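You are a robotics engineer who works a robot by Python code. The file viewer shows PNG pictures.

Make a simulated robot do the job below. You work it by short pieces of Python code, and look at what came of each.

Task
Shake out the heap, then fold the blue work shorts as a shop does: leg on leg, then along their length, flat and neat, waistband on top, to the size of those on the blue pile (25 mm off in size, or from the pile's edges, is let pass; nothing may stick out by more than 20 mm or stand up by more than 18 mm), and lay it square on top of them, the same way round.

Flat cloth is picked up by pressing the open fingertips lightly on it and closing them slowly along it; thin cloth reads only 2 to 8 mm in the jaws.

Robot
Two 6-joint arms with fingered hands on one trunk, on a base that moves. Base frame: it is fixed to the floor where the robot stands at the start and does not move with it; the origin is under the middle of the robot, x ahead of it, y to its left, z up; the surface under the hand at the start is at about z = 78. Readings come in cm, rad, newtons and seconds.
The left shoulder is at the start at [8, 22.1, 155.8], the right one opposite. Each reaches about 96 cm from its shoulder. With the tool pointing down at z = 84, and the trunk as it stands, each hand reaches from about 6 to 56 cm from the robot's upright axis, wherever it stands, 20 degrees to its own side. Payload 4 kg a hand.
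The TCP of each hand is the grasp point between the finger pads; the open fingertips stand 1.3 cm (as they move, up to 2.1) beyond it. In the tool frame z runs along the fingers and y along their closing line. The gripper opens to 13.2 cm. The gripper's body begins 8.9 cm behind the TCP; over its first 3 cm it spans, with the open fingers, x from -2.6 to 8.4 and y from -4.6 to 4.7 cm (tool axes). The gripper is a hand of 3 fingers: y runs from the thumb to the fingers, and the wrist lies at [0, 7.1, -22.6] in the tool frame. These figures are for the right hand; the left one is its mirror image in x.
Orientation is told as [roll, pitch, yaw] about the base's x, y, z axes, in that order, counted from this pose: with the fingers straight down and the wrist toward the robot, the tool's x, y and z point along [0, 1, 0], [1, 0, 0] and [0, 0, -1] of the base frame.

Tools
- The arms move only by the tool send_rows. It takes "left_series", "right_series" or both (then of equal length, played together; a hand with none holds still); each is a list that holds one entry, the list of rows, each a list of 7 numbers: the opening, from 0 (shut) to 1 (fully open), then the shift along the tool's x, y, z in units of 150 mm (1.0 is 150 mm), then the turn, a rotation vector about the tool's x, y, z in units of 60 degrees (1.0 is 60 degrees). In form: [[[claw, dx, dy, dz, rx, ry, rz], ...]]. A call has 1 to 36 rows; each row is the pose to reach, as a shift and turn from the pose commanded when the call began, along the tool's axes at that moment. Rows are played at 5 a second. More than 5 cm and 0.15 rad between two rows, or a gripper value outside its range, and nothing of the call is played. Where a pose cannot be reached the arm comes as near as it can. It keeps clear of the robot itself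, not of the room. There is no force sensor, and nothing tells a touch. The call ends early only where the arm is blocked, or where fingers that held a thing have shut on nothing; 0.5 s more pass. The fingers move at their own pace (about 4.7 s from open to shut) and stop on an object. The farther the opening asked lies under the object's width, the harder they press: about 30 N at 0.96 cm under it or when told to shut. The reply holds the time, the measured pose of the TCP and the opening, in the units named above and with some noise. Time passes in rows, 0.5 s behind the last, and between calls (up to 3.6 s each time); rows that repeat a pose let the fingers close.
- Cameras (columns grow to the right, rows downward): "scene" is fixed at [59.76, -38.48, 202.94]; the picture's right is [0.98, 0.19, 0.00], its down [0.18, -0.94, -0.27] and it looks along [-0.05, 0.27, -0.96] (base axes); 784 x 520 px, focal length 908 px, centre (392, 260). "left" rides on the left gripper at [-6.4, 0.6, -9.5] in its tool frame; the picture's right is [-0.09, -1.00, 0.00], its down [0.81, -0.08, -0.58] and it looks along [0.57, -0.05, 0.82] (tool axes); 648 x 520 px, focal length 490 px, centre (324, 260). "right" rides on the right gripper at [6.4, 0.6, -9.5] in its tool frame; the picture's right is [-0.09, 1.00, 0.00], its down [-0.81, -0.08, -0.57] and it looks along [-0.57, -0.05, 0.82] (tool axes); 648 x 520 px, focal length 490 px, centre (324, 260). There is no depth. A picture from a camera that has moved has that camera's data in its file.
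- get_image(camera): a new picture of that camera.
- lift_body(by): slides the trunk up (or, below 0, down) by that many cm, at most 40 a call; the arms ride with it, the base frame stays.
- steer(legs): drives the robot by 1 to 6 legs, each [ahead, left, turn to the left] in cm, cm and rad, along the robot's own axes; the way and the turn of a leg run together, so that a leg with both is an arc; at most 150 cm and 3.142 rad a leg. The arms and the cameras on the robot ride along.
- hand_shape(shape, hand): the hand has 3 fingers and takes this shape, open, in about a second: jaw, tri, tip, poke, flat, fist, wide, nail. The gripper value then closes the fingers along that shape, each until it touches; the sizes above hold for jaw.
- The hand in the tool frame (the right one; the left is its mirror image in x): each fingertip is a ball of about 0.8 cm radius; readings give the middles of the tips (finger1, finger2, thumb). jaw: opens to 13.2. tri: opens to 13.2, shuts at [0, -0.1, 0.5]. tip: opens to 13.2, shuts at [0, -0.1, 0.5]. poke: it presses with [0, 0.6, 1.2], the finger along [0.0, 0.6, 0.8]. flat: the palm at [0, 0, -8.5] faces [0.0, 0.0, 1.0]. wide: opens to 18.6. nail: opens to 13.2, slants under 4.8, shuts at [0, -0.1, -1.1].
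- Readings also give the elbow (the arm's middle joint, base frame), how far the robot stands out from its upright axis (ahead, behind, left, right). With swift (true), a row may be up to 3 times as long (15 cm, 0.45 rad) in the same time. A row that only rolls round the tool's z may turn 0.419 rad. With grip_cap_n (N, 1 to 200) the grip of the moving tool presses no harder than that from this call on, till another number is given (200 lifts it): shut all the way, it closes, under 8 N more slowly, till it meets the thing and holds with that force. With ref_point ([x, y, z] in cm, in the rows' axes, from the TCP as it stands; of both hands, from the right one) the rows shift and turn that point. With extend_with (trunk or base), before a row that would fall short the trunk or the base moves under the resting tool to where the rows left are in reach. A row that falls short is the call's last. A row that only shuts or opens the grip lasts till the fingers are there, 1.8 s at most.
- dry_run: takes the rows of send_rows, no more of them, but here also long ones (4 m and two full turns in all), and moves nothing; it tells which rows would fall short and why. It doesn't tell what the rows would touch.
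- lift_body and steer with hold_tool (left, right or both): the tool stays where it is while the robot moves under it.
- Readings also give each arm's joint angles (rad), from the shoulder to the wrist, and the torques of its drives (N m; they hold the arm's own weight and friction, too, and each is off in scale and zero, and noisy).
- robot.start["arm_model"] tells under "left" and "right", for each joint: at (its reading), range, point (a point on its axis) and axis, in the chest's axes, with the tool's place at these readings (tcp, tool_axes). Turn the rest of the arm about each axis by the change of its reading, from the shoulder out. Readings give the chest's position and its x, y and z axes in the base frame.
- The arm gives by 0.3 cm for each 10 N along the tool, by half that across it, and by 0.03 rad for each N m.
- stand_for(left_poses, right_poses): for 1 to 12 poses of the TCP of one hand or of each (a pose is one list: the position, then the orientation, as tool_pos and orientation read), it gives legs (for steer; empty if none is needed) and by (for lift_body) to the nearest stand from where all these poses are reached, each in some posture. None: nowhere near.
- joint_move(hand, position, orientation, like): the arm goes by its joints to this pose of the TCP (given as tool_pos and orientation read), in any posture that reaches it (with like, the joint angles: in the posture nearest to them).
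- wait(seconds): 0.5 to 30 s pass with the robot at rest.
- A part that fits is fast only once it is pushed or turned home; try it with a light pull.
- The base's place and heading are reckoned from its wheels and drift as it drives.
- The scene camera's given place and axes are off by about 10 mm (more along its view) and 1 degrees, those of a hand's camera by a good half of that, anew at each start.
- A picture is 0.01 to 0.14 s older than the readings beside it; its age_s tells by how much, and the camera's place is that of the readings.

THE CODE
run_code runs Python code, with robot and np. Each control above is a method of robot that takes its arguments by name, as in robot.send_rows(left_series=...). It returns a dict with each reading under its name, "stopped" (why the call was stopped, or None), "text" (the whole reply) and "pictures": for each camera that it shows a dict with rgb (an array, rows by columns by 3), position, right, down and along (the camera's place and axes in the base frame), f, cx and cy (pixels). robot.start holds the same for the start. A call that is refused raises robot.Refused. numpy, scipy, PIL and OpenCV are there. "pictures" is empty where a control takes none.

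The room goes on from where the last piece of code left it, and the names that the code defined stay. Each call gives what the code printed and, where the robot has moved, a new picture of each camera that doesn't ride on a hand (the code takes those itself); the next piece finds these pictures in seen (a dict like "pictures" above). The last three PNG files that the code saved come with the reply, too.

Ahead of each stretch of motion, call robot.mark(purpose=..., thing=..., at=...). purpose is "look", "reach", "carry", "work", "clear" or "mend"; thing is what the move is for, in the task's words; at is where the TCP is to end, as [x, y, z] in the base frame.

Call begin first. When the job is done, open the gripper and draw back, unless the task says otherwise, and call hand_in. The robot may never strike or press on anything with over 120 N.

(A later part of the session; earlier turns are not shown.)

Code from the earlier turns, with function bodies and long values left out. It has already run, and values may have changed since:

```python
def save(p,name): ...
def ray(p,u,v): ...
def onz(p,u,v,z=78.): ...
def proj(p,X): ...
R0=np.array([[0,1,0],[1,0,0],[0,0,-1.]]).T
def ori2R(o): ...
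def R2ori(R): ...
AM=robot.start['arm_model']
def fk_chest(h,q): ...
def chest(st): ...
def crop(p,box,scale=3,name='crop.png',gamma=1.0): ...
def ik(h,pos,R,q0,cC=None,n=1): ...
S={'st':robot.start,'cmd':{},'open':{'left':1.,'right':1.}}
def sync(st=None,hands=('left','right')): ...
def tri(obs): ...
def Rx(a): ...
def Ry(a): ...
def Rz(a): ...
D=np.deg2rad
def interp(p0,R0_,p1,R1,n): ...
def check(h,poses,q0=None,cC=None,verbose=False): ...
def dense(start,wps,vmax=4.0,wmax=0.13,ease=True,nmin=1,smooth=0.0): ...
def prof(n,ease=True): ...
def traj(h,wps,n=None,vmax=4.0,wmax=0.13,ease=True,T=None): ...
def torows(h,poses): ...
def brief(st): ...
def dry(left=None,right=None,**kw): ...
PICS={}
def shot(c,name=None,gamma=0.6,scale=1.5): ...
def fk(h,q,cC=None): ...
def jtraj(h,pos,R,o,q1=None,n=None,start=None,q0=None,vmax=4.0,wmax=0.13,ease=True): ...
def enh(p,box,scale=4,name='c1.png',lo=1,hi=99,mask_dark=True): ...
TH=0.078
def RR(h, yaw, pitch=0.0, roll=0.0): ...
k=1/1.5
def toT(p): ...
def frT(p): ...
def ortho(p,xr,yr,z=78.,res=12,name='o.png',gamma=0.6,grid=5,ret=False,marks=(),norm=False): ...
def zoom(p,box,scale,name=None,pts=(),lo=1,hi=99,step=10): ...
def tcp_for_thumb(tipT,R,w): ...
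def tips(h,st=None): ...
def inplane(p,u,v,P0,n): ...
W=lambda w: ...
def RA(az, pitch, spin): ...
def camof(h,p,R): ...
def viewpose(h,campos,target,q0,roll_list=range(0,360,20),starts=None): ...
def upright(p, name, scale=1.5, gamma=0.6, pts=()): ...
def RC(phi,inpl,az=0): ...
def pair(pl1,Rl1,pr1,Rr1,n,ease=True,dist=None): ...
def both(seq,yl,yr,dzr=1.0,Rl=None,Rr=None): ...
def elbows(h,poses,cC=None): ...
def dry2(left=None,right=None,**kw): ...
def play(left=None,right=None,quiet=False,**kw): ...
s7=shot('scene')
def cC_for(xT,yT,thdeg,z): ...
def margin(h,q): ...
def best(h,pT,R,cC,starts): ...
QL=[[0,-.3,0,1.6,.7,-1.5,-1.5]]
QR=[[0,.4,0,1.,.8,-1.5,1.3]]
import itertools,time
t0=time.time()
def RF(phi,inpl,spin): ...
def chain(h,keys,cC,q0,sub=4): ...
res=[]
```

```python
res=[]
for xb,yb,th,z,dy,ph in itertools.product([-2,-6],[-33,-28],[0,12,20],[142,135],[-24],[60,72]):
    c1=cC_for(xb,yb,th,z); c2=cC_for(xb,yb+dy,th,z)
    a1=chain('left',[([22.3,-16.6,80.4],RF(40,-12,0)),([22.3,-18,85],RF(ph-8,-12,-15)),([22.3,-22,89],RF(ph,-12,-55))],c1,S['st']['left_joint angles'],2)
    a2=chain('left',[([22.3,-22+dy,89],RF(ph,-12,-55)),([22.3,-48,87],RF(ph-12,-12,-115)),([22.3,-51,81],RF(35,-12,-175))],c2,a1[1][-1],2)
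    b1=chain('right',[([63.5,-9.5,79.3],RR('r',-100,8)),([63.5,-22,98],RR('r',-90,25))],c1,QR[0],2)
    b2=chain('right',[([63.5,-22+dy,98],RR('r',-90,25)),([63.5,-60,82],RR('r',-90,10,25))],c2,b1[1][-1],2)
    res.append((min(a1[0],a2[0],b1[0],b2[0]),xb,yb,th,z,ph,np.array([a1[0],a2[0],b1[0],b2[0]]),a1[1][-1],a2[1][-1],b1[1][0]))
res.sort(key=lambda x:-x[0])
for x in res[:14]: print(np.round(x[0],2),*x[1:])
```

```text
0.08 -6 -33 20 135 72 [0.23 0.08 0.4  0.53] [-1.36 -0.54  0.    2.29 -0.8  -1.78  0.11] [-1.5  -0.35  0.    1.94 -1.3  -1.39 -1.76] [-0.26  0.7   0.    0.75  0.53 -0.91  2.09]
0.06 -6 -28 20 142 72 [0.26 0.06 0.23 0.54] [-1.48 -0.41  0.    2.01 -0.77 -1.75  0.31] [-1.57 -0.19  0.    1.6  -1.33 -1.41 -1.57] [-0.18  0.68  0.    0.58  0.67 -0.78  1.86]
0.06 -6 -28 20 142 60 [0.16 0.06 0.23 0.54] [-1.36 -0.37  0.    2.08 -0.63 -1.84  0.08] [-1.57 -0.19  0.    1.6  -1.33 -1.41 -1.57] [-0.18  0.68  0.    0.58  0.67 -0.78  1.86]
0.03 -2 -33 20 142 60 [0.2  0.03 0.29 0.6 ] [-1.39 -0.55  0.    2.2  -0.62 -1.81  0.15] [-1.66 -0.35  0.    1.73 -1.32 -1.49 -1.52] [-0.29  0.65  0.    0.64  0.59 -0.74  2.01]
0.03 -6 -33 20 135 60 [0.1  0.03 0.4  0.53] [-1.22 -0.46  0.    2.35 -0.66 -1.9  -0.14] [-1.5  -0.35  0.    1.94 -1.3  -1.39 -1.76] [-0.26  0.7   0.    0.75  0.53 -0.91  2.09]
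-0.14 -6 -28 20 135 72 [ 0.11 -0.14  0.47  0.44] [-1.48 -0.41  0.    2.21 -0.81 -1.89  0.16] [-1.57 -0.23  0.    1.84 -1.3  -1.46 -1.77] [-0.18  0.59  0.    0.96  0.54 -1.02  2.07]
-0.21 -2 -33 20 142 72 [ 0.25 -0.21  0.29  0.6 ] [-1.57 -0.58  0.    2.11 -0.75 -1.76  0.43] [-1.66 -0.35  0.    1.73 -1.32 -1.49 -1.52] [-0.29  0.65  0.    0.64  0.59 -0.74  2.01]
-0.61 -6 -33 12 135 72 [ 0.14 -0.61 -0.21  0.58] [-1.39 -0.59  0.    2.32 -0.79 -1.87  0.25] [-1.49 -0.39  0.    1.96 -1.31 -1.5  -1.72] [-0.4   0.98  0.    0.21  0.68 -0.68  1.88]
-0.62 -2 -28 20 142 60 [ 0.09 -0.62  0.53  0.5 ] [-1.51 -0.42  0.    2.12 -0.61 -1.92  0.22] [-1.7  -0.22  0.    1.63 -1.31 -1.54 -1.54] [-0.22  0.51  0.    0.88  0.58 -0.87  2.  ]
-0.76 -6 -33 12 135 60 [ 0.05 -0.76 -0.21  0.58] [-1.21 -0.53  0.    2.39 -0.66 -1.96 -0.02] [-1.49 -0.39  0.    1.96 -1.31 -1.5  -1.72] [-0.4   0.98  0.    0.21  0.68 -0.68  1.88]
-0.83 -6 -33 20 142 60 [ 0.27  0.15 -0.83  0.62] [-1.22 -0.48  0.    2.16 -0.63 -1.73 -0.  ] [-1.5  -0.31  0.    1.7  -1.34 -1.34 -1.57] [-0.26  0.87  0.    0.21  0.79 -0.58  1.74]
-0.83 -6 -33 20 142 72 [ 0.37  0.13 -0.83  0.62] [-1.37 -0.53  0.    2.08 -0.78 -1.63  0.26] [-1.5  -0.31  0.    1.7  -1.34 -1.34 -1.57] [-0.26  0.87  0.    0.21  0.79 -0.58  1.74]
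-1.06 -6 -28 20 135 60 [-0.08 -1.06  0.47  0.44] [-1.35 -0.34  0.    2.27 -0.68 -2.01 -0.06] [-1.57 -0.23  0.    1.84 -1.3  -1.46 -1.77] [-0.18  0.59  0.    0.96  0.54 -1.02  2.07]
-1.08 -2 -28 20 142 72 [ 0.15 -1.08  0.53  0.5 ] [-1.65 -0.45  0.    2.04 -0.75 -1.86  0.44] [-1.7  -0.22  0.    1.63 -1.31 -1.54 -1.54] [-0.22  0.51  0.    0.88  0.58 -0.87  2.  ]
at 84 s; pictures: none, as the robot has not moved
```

```python
pr,Rr=S['cmd']['right']
t=[(pr,Rr,W(1.6))]
S_open=S['open']['right']
t+= [(frT([x,-50.7,z]),Rr,W(1.6)) for x,z in [(19.8,80.6),(18.3,80.9),(17.2,82.5),(17.5,85.5)]]
q_,_=ik('right',t[-1][0],Rr,S['st']['right_joint angles'])
Rv=RR('r',-88,36)
t2=jtraj('right',frT([43,-41,120]),Rv,1.0,q1=[0,-.2,0,2.3,.8,-1.8,1.4],start=t[-1],q0=q_)
t+=t2
print(len(t),check('right',t)); print(np.array([toT(x[0]) for x in t2])); print(elbows('right',t)[:,:3].round(0).T)
if dry2(right=t):
    robot.mark(purpose='clear',thing='right waistband corner of the blue work shorts',at=t[-1][0].tolist())
    st=play(right=t); r17=shot('right','r17')
```

```text
19 (array([-0.3 , -0.18,  0.  ,  2.48,  0.51, -1.55,  1.79]), np.float64(0.0), np.float64(0.16))
[[ 18.59 -49.97  86.13]
 [ 20.74 -48.6   87.48]
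 [ 23.38 -47.05  89.35]
 [ 25.96 -45.66  91.41]
 [ 28.47 -44.45  93.66]
 [ 30.88 -43.4   96.13]
 [ 33.17 -42.53  98.79]
 [ 35.34 -41.82 101.68]
 [ 37.34 -41.28 104.79]
 [ 39.15 -40.92 108.15]
 [ 40.72 -40.74 111.72]
 [ 41.97 -40.75 115.43]
 [ 42.72 -40.89 118.46]
 [ 43.   -41.   120.  ]]
[[-11. -11. -10.  -9. -11. -11. -10. -10.  -9.  -8.  -7.  -6.  -5.  -3.  -2.   0.   2.   4.   5.]
 [-30. -31. -34. -38. -38. -37. -36. -35. -34. -33. -31. -30. -29. -27. -26. -25. -24. -23. -23.]
 [-32. -32. -31. -30. -29. -29. -30. -31. -32. -33. -34. -34. -35. -36. -36. -37. -37. -37. -38.]]
t 88.7 stopped None base [0.89, -33.43, 0.077] chest z 155.82
  left [23.54, -14.81, 80.44] [-0.211, -0.698, 0.079] w 0.0 q [-0.1  -0.65  0.    1.65  0.19 -1.   -0.14]
  right [46.07, -37.56, 119.98] [0.627, -0.024, -1.466] w 13.2 q [-0.3  -0.19  0.    2.5   0.5  -1.55  1.8 ]
at 89 s; pictures: scene, r17.png
```

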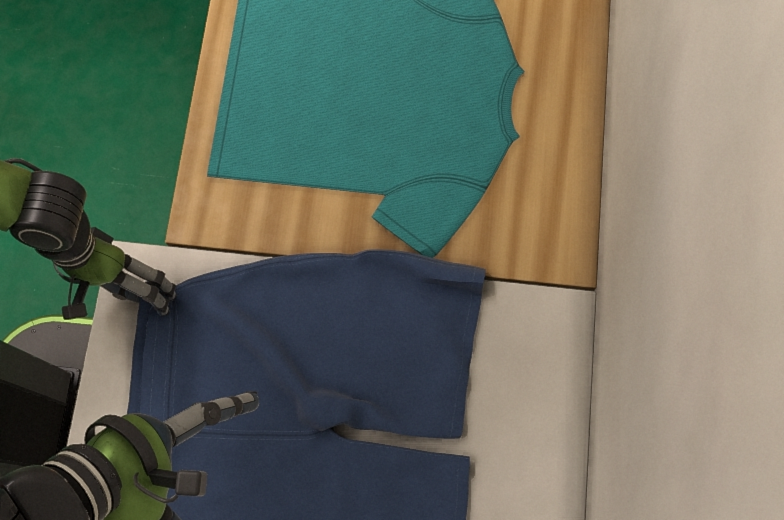

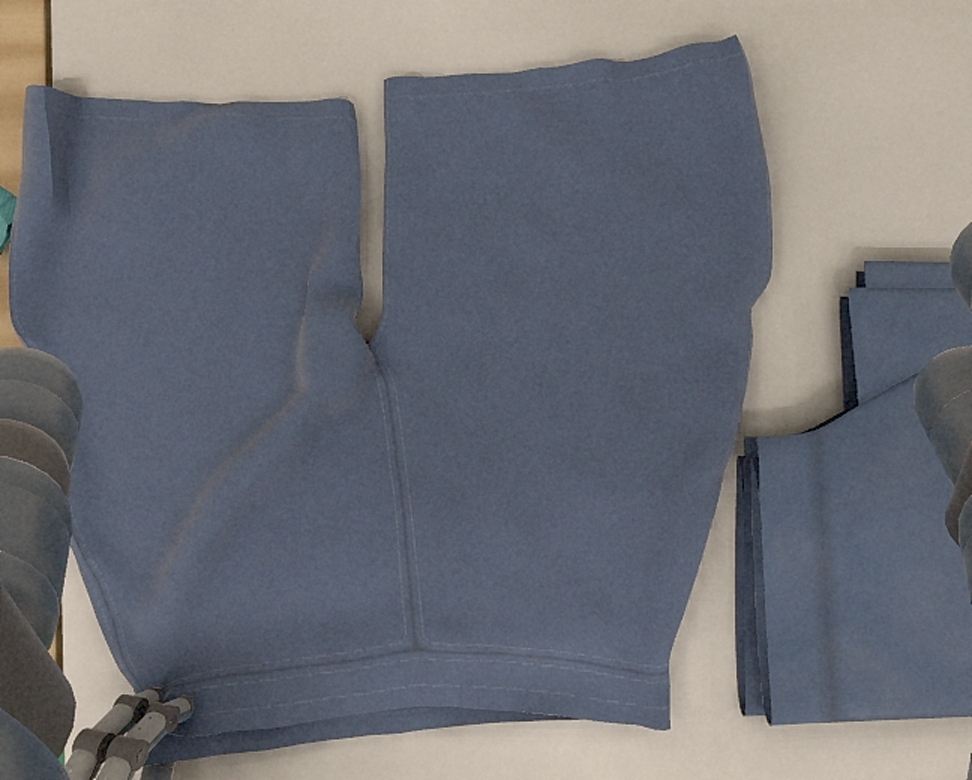

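```python
ortho(r17,(12,74),(-72,-2),78.4,15,'o1.png',gamma=.55)
def PT(p,u,v,z=78.4,s=1.5): return toT(onz(p,u/s,v/s,z))
for n_,uv in dict(Lout=(27,86),Lin=(352,100),Rin=(386,78),Rout=(737,36),Rhip=(773,240),Rnotch=(752,308),Rwb=(670,669),Rcorner=(668,729),seamtop=(417,651),rimmid=(420,709),rimlow=(420,732),crotch=(370,345),Lhip=(8,290)).items(): print(n_,PT(r17,*uv))
for n_,uv in dict(pwbfar=(758,437),pwbnear=(772,723),leg1=(850,289),leg2=(864,261)).items(): print(n_,PT(r17,*uv,z=80.8))
zoom(r17,(420,10,540,260),4,'c1.png')
```

```text
Lout [67.45 -7.09 78.4 ]
Lin [ 64.94 -31.17  78.4 ]
Rin [ 66.4  -33.73  78.4 ]
Rout [ 67.87 -59.18  78.4 ]
Rhip [ 53.04 -60.95  78.4 ]
Rnotch [ 48.26 -59.2   78.4 ]
Rwb [ 22.81 -52.05  78.4 ]
Rcorner [ 18.56 -51.69  78.4 ]
seamtop [ 24.79 -34.02  78.4 ]
rimmid [ 20.62 -34.04  78.4 ]
rimlow [ 18.98 -33.96  78.4 ]
crotch [ 47.01 -31.65  78.4 ]
Lhip [52.43 -5.04 78.4 ]
pwbfar [ 39.19 -58.33  80.8 ]
pwbnear [ 19.81 -58.24  80.8 ]
leg1 [ 48.95 -65.06  80.8 ]
leg2 [ 50.8 -66.1  80.8]
at 89 s; pictures: o1.png, c1.png
```

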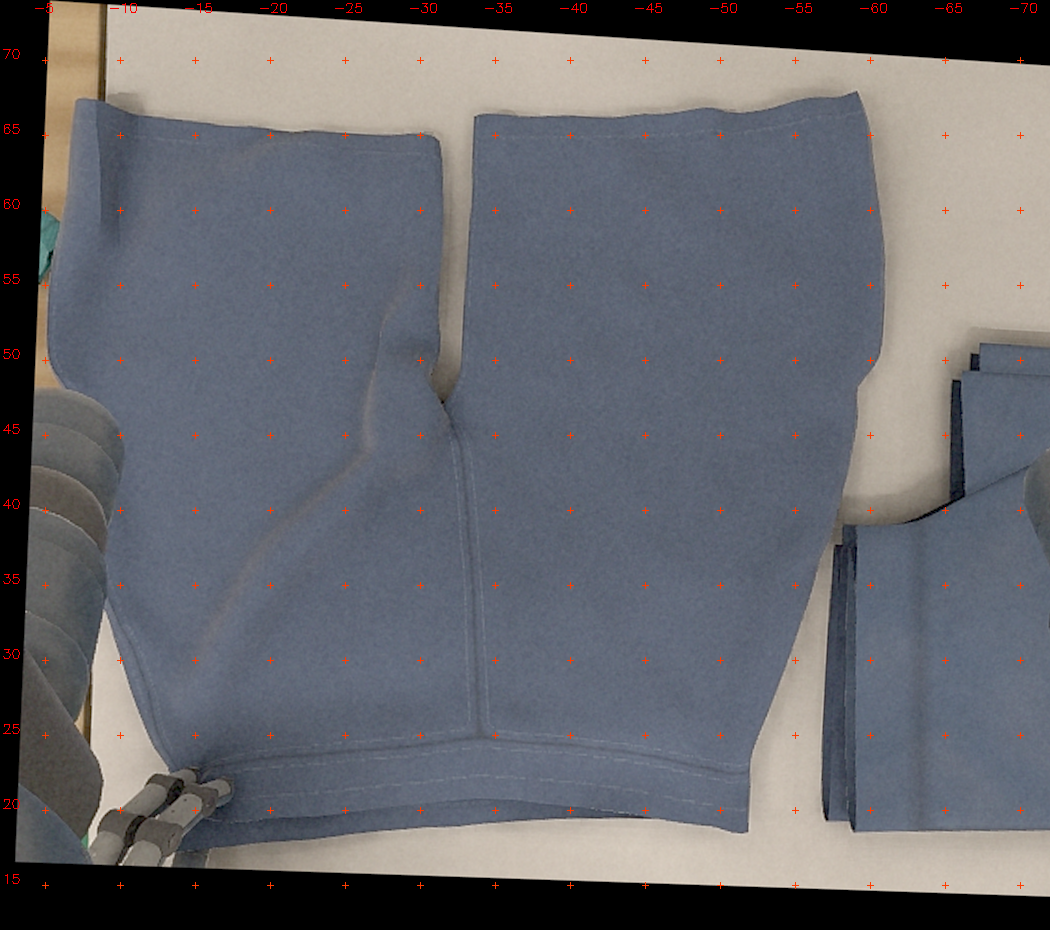

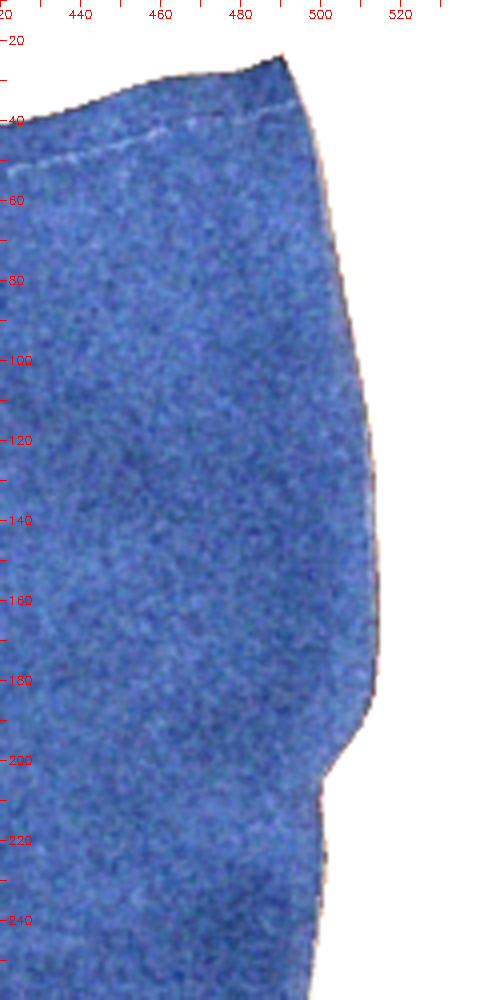

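```python
robot.mark(purpose='reach',thing='left hem corner of the blue work shorts',at=frT([64,-9.5,79.3]).tolist())
st=robot.steer(legs=[[-3.65,4.1,D(20)]],hold_tool='left'); sync(st); brief(st)
if not st['stopped']:
    st=robot.lift_body(by=-17,hold_tool='left'); sync(st); brief(st)
print(toT([*st['robot x, y, heading'][:2],0]),toT(st['left_tool_pos']),toT(st['right_tool_pos']),st['left_fingertips'])
r18=shot('right','r18')
```

```text
t 92.2 stopped None base [-3.66, -30.18, 0.427] chest z 155.82
  left [23.28, -14.63, 80.38] [-0.208, -0.698, 0.08] w 0.0 q [-0.63 -0.36  0.    1.51  0.17 -1.12  0.08]
  right [40.08, -18.76, 119.93] [0.627, -0.017, -1.115] w 13.2 q [-0.3  -0.2   0.    2.5   0.51 -1.54  1.8 ]
t 95.2 stopped None base [-3.65, -30.18, 0.427] chest z 138.82
  left [23.29, -14.65, 80.48] [-0.208, -0.698, 0.08] w 0.0 q [-0.63 -0.49  0.    2.12  0.16 -1.59  0.16]
  right [40.05, -18.76, 103.04] [0.627, -0.017, -1.115] w 13.2 q [-0.3  -0.19  0.    2.5   0.51 -1.55  1.8 ]
[ -5.99 -29.8    0.  ] [ 22.08 -16.42  80.48] [ 38.47 -21.82 103.04] [[-1.16, 0.48, 0.7], [1.14, 0.62, 0.61], [-0.01, -0.63, 0.35]]
at 95 s; pictures: scene, r18.png
```

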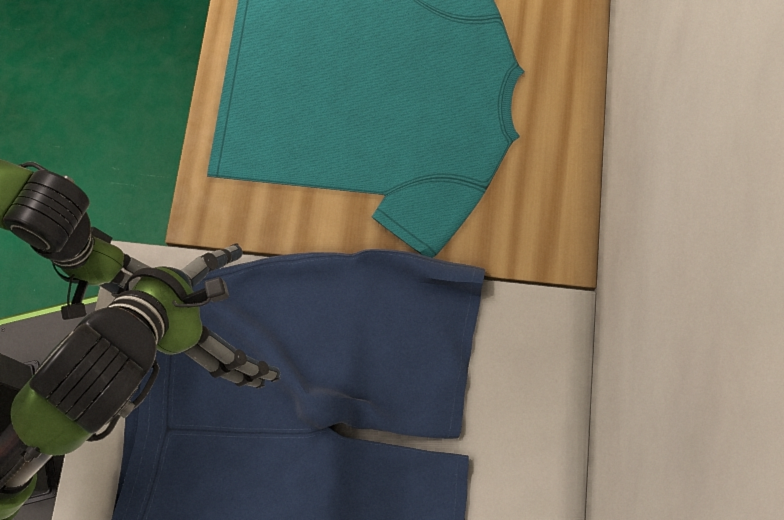

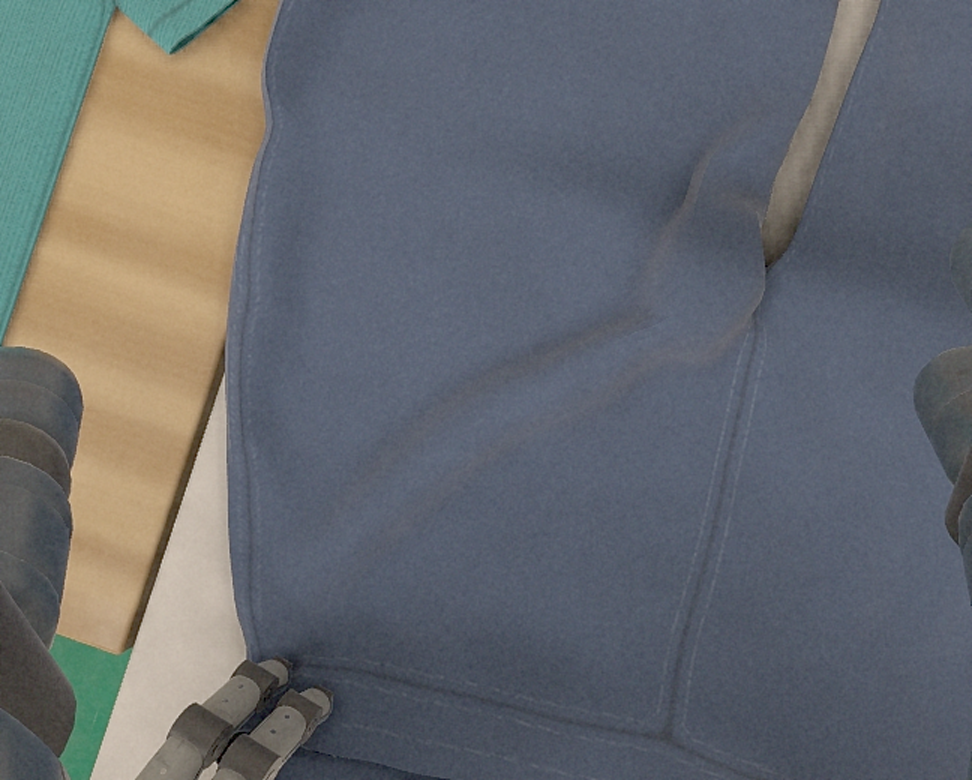

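```python
Rk=RR('r',-93,5)
t=traj('right',[(frT([56,-12,93]),RR('r',-85,18),W(7)),(frT([63.8,-9.3,85.5]),Rk,W(6))],vmax=3.5,wmax=.11)
print(len(t),check('right',t))
if dry2(right=t):
    st=play(right=t); r19=shot('right','r19'); print(tips('right'))
    ortho(r19,(52,72),(-20,2),79,40,'o1.png',grid=2)
```

```text
12 (array([-0.19,  0.71,  0.  ,  0.82,  0.59, -1.11,  1.98]), np.float64(0.0), np.float64(0.21))
t 98.2 stopped None base [-3.65, -30.19, 0.427] chest z 138.83
  left [23.25, -14.61, 80.41] [-0.209, -0.7, 0.08] w 0.0 q [-0.64 -0.5   0.    2.12  0.15 -1.58  0.16]
  right [64.38, -4.31, 85.39] [0.087, 0.003, -1.546] w 5.97 q [-0.19  0.69  0.    0.87  0.58 -1.13  2.  ]
[[ 64.84 -13.23  84.94]
 [ 62.47 -13.01  84.68]
 [ 64.11  -5.37  84.94]]
at 98 s; pictures: scene, r19.png, o1.png
```

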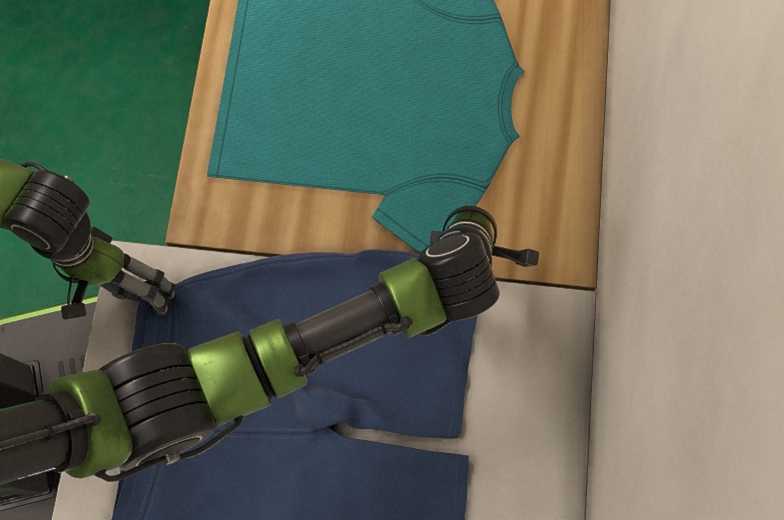

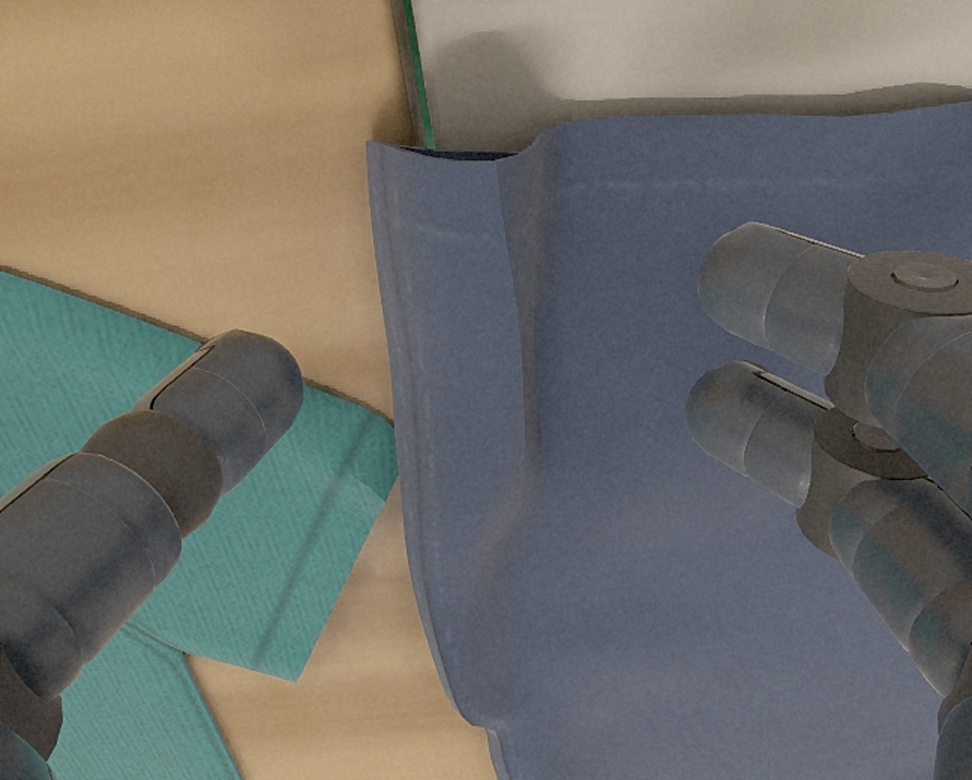

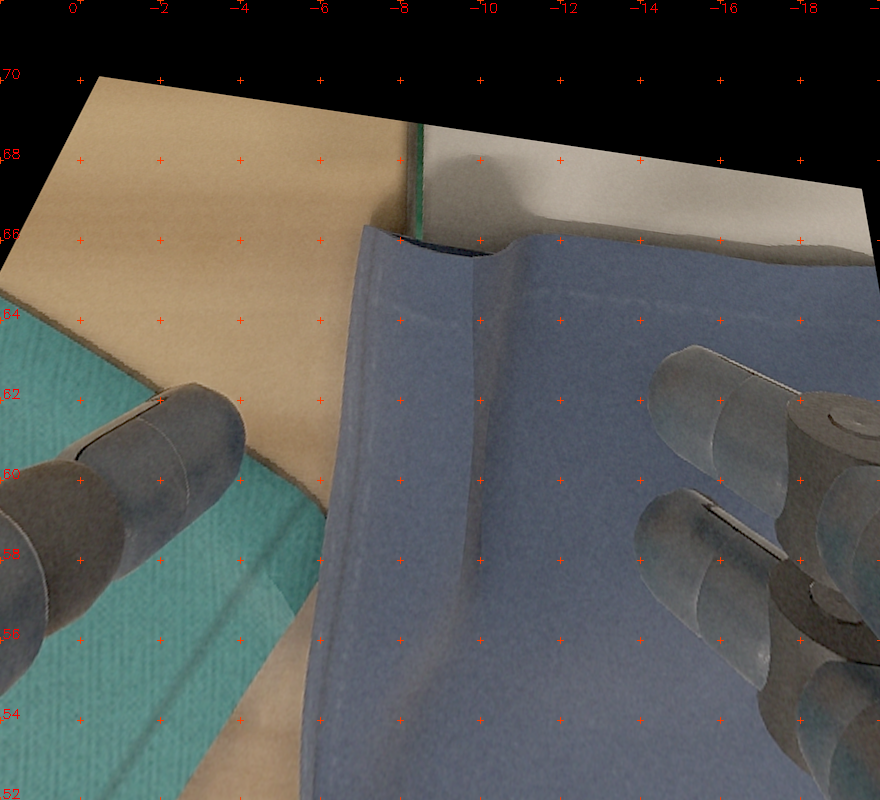

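```python
for n_,o in dict(sleeve=[(r18,171*k,53*k),(r19,299*k,681*k)],armpit=[(r18,117*k,2*k),(r19,186*k,654*k)],corner=[(r17,27*k,86*k),(r19,367*k,141*k)],ridge=[(r17,45*k,87*k),(r19,497*k,162*k)],notch=[(r18,269*k,123*k),(r19,489*k,729*k)],cornerS=[(s7,485,269),(r19,367*k,141*k)],crotch=[(r17,370*k,345*k),(r18,768*k,267*k)],seamtop=[(r17,417*k,651*k),(r18,673*k,737*k)]).items():
    X,e=tri(o); print(n_,toT(X),e)
for z in (76,77,78): print(z,PT(r19,404,20,z),PT(r19,415,20,z),PT(r18,130,650,z),PT(r18,150,600,z),PT(r17,51,20,z))
```

```text
sleeve [49.58 -1.02 78.99] [array([-2.5, -1.1]), array([ 3.3, -1.9])]
armpit [51.28  2.39 78.92] [array([-2.2, -1.2]), array([ 3.1, -1.6])]
corner [66.72 -7.54 79.63] [array([-3. ,  1.6]), array([ 8. , -8.7])]
ridge [66.05 -9.96 80.97] [array([-0.6,  0.5]), array([ 2. , -2.5])]
notch [47.4  -7.17 79.84] [array([-2.4, -0.7]), array([ 3. , -1.7])]
cornerS [66.04 -6.87 76.47] [array([-0.4, -1.7]), array([ 6.1, -3.7])]
crotch [ 47.15 -31.9   80.49] [array([-1.4, -2.9]), array([0.2, 4.9])]
seamtop [ 25.33 -34.22  79.79] [array([ 0.1, -0.8]), array([-0.3,  1.1])]
76 [68.45 -8.02 76.  ] [68.41 -8.28 76.  ] [19.45 -6.97 76.  ] [22.31 -7.19 76.  ] [73.59 -7.63 76.  ]
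77 [68.49 -8.14 77.  ] [68.46 -8.39 77.  ] [19.94 -7.37 77.  ] [22.72 -7.59 77.  ] [73.03 -8.24 77.  ]
78 [68.54 -8.26 78.  ] [68.5  -8.49 78.  ] [20.43 -7.77 78.  ] [23.14 -7.99 78.  ] [72.47 -8.85 78.  ]
at 98 s; pictures: none, as the robot has not moved
```

```python
Rk=RR('r',-93,2)
pd=frT([63.8,-7.7,79.3])
t=traj('right',[(frT([63.8,-7.8,82]),Rk,W(4.3)),(pd,Rk,W(4.3))],vmax=1.2)
t+=[(pd,Rk,W(w)) for w in np.arange(3.8,1.2,-.5)]+[(pd,Rk,0.)]*2
print(check('right',t))
st=play(right=t); print(st['right_fingertips']); print(tips('right'), toT(st['right_tool_pos']))
r20=shot('right','r20')
```

```text
(array([-0.2 ,  0.93,  0.  ,  0.21,  0.78, -0.81,  1.71]), np.float64(0.81), np.float64(0.21))
t 100.6 stopped None base [-3.65, -30.19, 0.427] chest z 138.68
  left [23.27, -14.59, 80.4] [-0.209, -0.698, 0.082] w 0.0 q [-0.64 -0.5   0.    2.12  0.15 -1.58  0.16]
  right [64.24, -2.74, 80.29] [0.035, 0.0, -1.546] w 4.22 q [-0.2   0.94  0.    0.24  0.74 -0.86  1.75]
  off right 0.99 [ 0.03 -0.03  0.99]
SHORT [('right hand out of reach, approached as far as the arm can', 'row 7 (row 7: the arm is stretched; short by 0.8 cm and 0.0 rad)')]
[[1.26, 2.88, 0.46], [-1.25, 2.98, 0.47], [0.01, -3.0, 0.46]]
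[[ 64.95 -10.68  79.87]
 [ 62.44 -10.65  79.78]
 [ 64.02  -4.74  79.83]] [63.83 -7.74 80.29]
at 101 s; pictures: scene, r20.png
```

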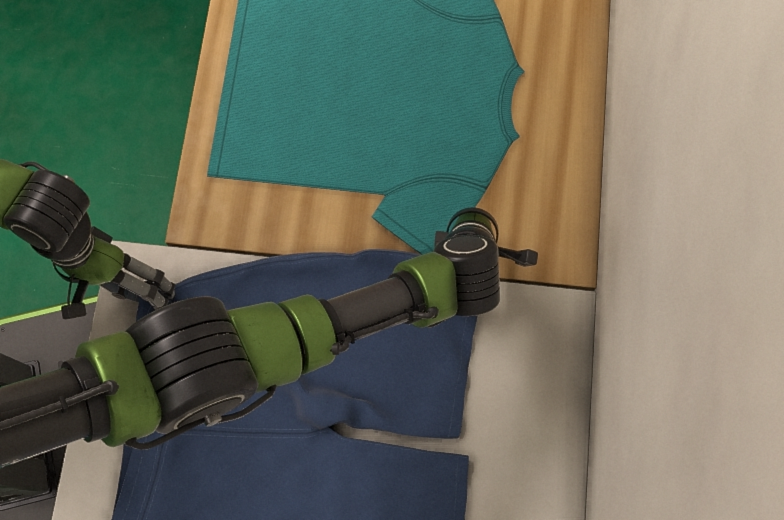

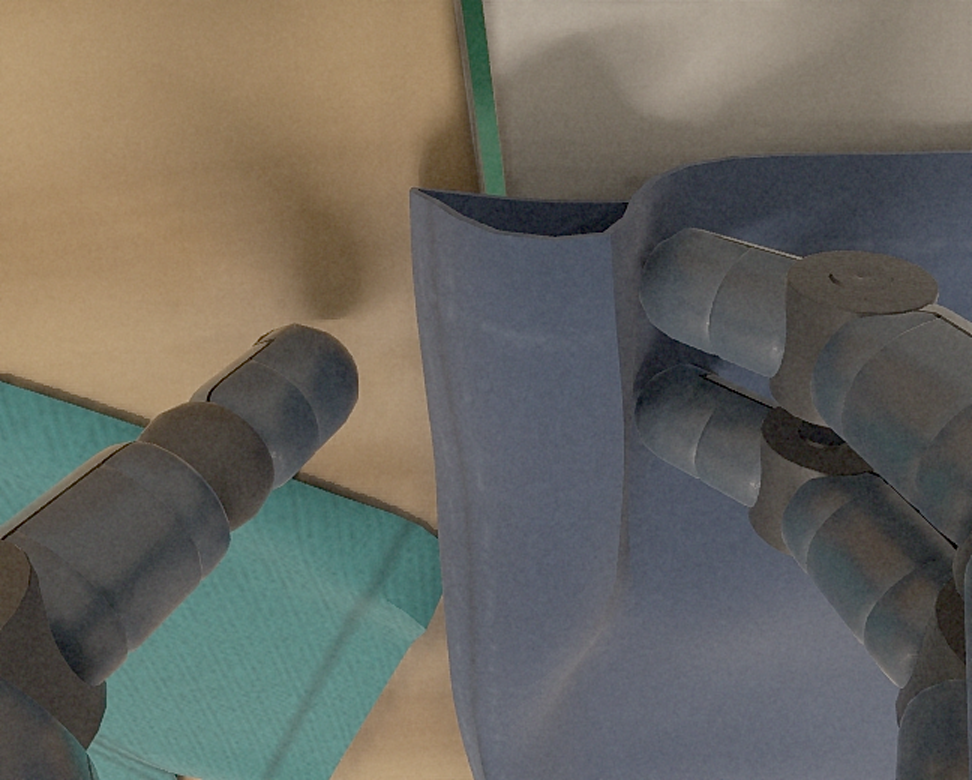

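```python
Rk=RR('r',-93,9)
pd=frT([63.8,-7.7,79.35])
t=traj('right',[(pd,Rk,W(4.3))],n=3)
t+=[(pd,Rk,W(w)) for w in np.arange(3.8,1.2,-.5)]+[(pd,Rk,0.)]*2
print(check('right',t))
if dry2(right=t):
    st=play(right=t); print(st['right_fingertips']); print(tips('right'), toT(st['right_tool_pos']))
    r21=shot('right','r21')
```

```text
(array([-0.23,  0.77,  0.  ,  0.53,  0.66, -0.85,  1.81]), np.float64(0.0), np.float64(0.2))
t 104.3 stopped None base [-3.65, -30.18, 0.427] chest z 138.68
  left [23.26, -14.59, 80.39] [-0.209, -0.698, 0.08] w 0.0 q [-0.64 -0.5   0.    2.12  0.15 -1.58  0.16]
  right [64.11, -2.74, 79.43] [0.159, 0.012, -1.545] w 1.14 q [-0.23  0.72  0.    0.62  0.63 -0.88  1.84]
[[1.19, 0.76, 0.16], [-1.22, 0.77, 0.24], [0.05, -0.43, -0.08]]
[[64.86 -8.55 79.45]
 [62.5  -8.43 78.99]
 [63.76 -7.3  79.52]] [63.7  -7.73 79.43]
at 104 s; pictures: scene, r21.png
```

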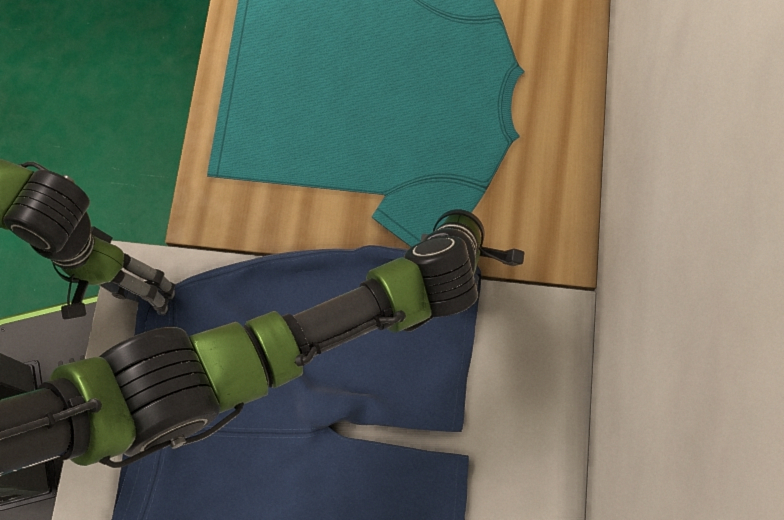

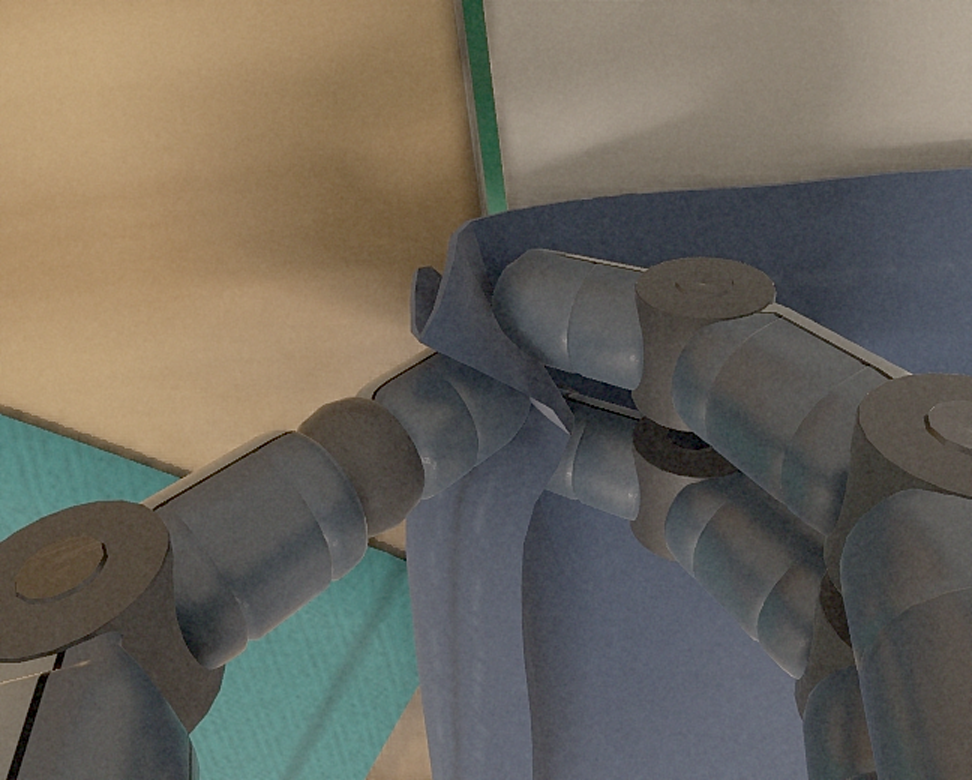

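```python
A=traj('left',[(frT([22.1,-17.6,84]),RF(50,-12,-18),0),(frT([22.1,-22.3,88.6]),RF(62,-12,-68),0)],n=13,T=[4,8])
B=traj('right',[(frT([63.7,-9.5,85.5]),RR('r',-93,14),0),(frT([63.6,-19.5,96]),RR('r',-92,22,5),0)],n=13,T=[4,8])
print(check('left',A),check('right',B)); print([round(np.linalg.norm(a[0]-b[0]),1) for a,b in zip(A,B)])
if dry2(left=A,right=B):
    robot.mark(purpose='work',thing='blue work shorts: fold leg on leg',at=frT([64,-57,80]).tolist())
    st=play(left=A,right=B); print(st['left_fingertips'],st['right_fingertips'])
    r22=shot('right','r22'); l11=shot('left','l11')
```

```text
(array([-1.39, -0.37,  0.  ,  2.13, -0.82, -1.93, -0.13]), np.float64(0.0), np.float64(0.1)) (array([-0.05,  0.38,  0.  ,  1.62,  0.57, -1.33,  1.94]), np.float64(0.0), np.float64(0.13))
[np.float64(42.6), np.float64(42.5), np.float64(42.5), np.float64(42.4), np.float64(42.4), np.float64(42.3), np.float64(42.2), np.float64(42.2), np.float64(42.1), np.float64(42.1), np.float64(42.2), np.float64(42.2), np.float64(42.2)]
t 108.3 stopped None base [-3.65, -30.18, 0.427] chest z 138.68
  left [23.74, -20.59, 88.57] [0.841, -0.335, -1.304] w 0.0 q [-1.41 -0.38  0.    2.14 -0.82 -1.95 -0.12]
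  right [64.72, -14.57, 96.1] [0.382, 0.099, -1.529] w 0.93 q [-0.05  0.36  0.    1.66  0.56 -1.34  1.95]
[[-1.17, 0.26, 0.59], [1.14, 0.62, 0.61], [-0.01, -0.63, 0.35]] [[1.23, 0.78, 0.28], [-1.22, 0.77, 0.24], [0.05, -0.43, -0.08]]
at 108 s; pictures: scene, r22.png, l11.png
```

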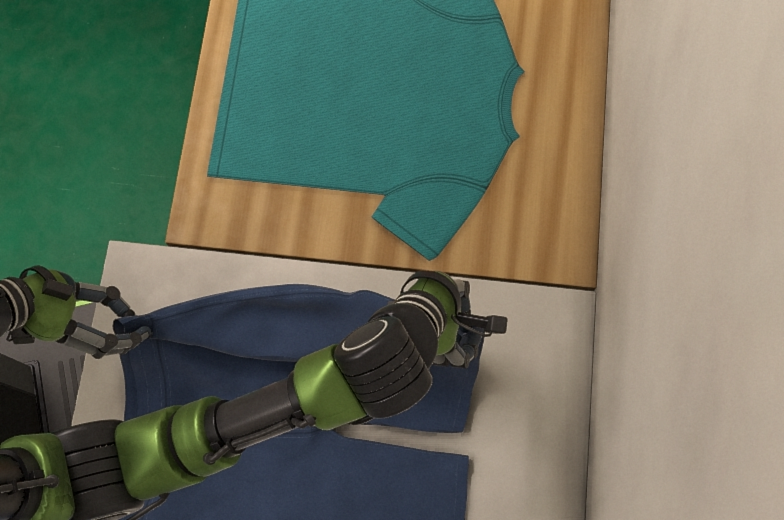

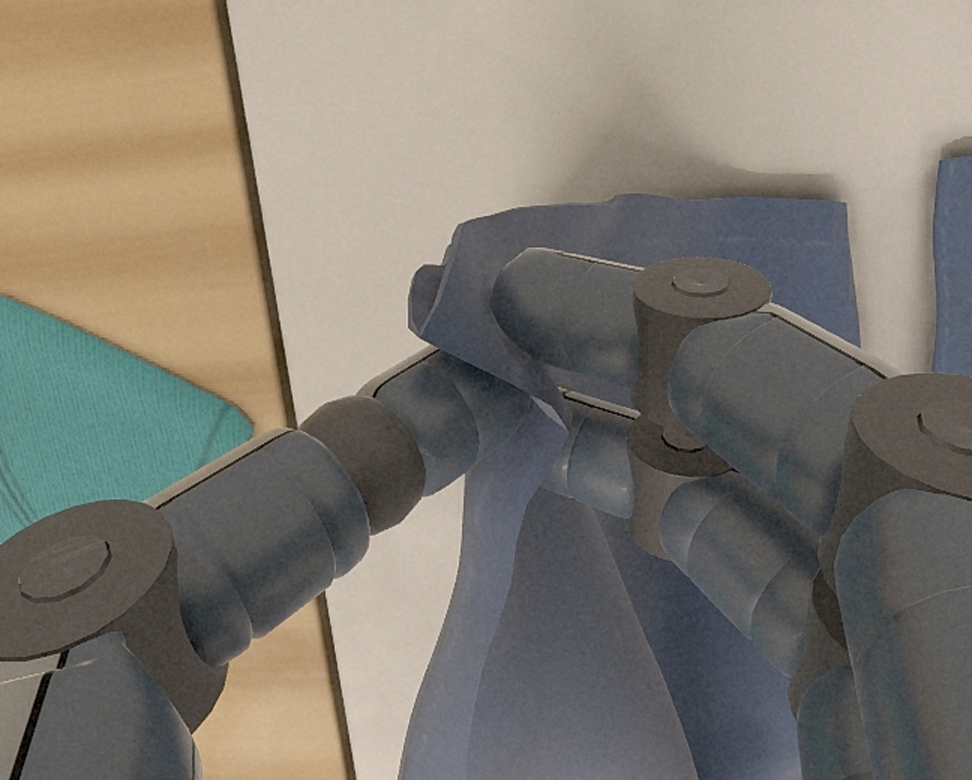

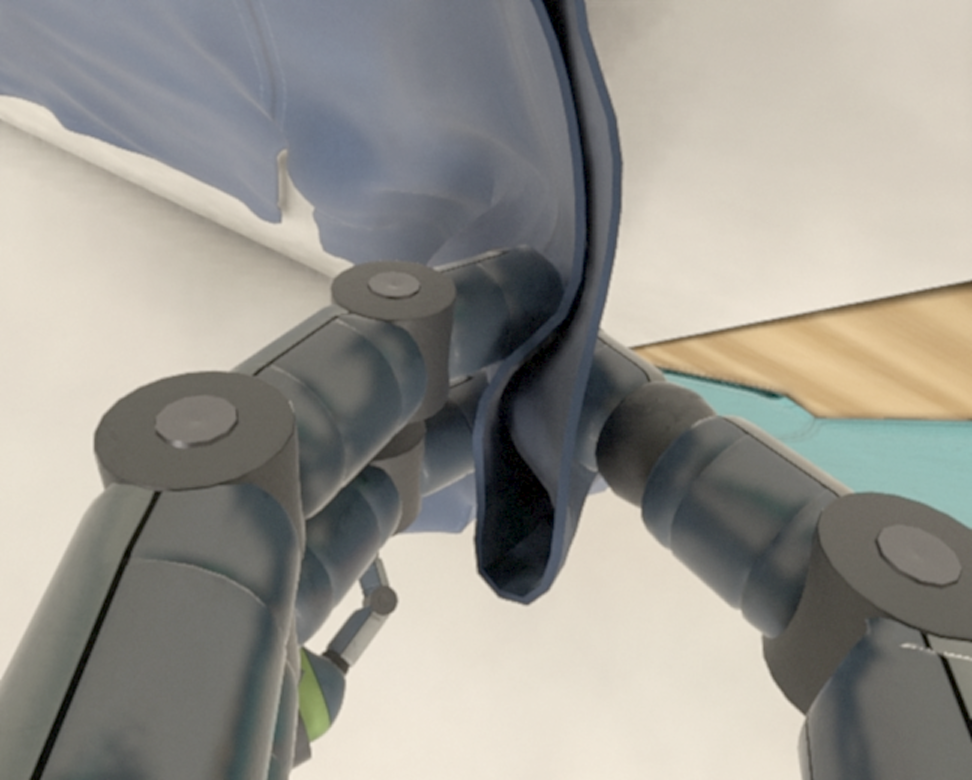

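```python
B=traj('right',[(frT([62.9,-20.3,100]),RR('r',-92,24,5),0)],n=3)
st=play(right=B,quiet=True)
st=robot.steer(legs=[[-22*np.sin(D(20)),-22*np.cos(D(20)),0]]); sync(st); brief(st)
print(toT([*st['robot x, y, heading'][:2],0]),toT(st['left_tool_pos']),toT(st['right_tool_pos']))
r23=shot('right','r23'); l12=shot('left','l12')
```

```text
t 112.0 stopped None base [-1.81, -52.22, 0.422] chest z 138.68
  left [25.36, -42.84, 88.55] [0.841, -0.337, -1.306] w 0.0 q [-1.42 -0.38  0.    2.14 -0.82 -1.95 -0.11]
  right [65.71, -37.74, 100.12] [0.417, 0.105, -1.525] w 0.93 q [-0.05  0.36  0.    1.78  0.56 -1.42  1.99]
[ -5.87 -51.92   0.  ] [ 21.94 -44.69  88.55] [ 62.57 -42.75 100.12]
at 112 s; pictures: scene, r23.png, l12.png
```

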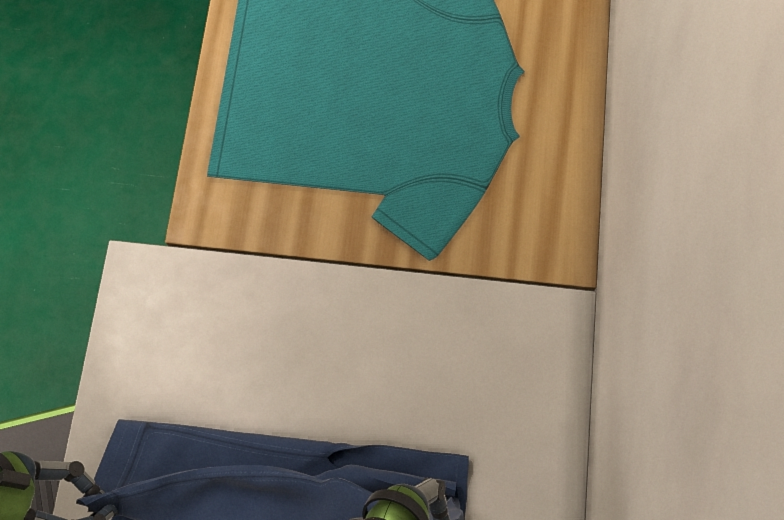

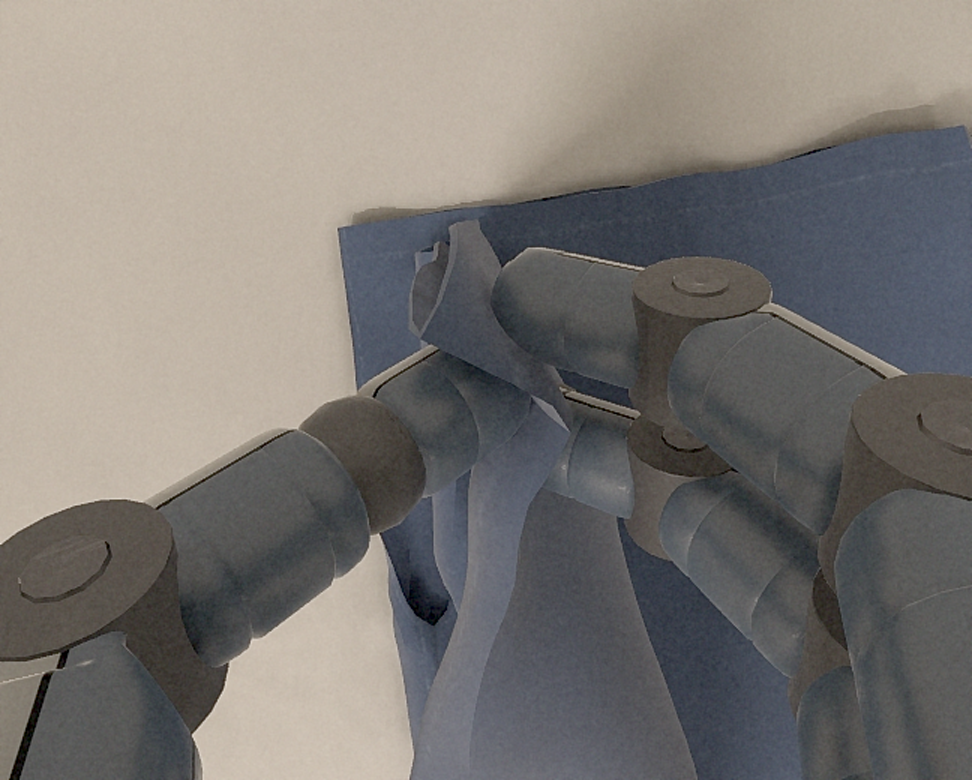

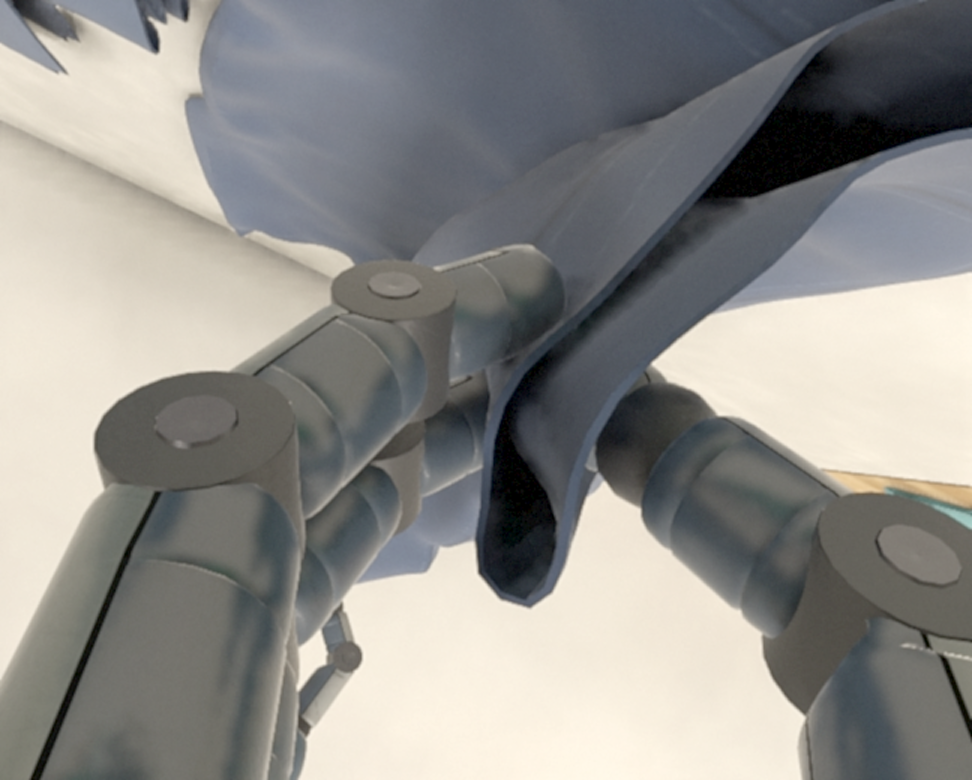

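```python
s8=shot('scene'); PICS['s8']=s8
zoom(s8,(280,420,490,520),5,'c1.png')
zoom(r23,(210,130,400,450),3.2,'c2.png')
ortho(s8,(12,72),(-50,-25),79,17,'o1.png',gamma=.5)
for n_,uv in dict(Rin=(339,228),Rout=(964,126),e1=(416,253),e2=(436,243)).items(): print(n_,PT(r23,*uv,z=78.6),PT(r23,*uv,z=80))
```

```text
Rin [ 66.16 -33.42  78.6 ] [ 66.09 -33.9   80.  ]
Rout [ 66.98 -59.37  78.6 ] [ 66.87 -58.74  80.  ]
e1 [ 64.65 -36.8   78.6 ] [ 64.64 -37.14  80.  ]
e2 [ 64.98 -37.77  78.6 ] [ 64.96 -38.06  80.  ]
at 112 s; pictures: c1.png, c2.png, o1.png
```

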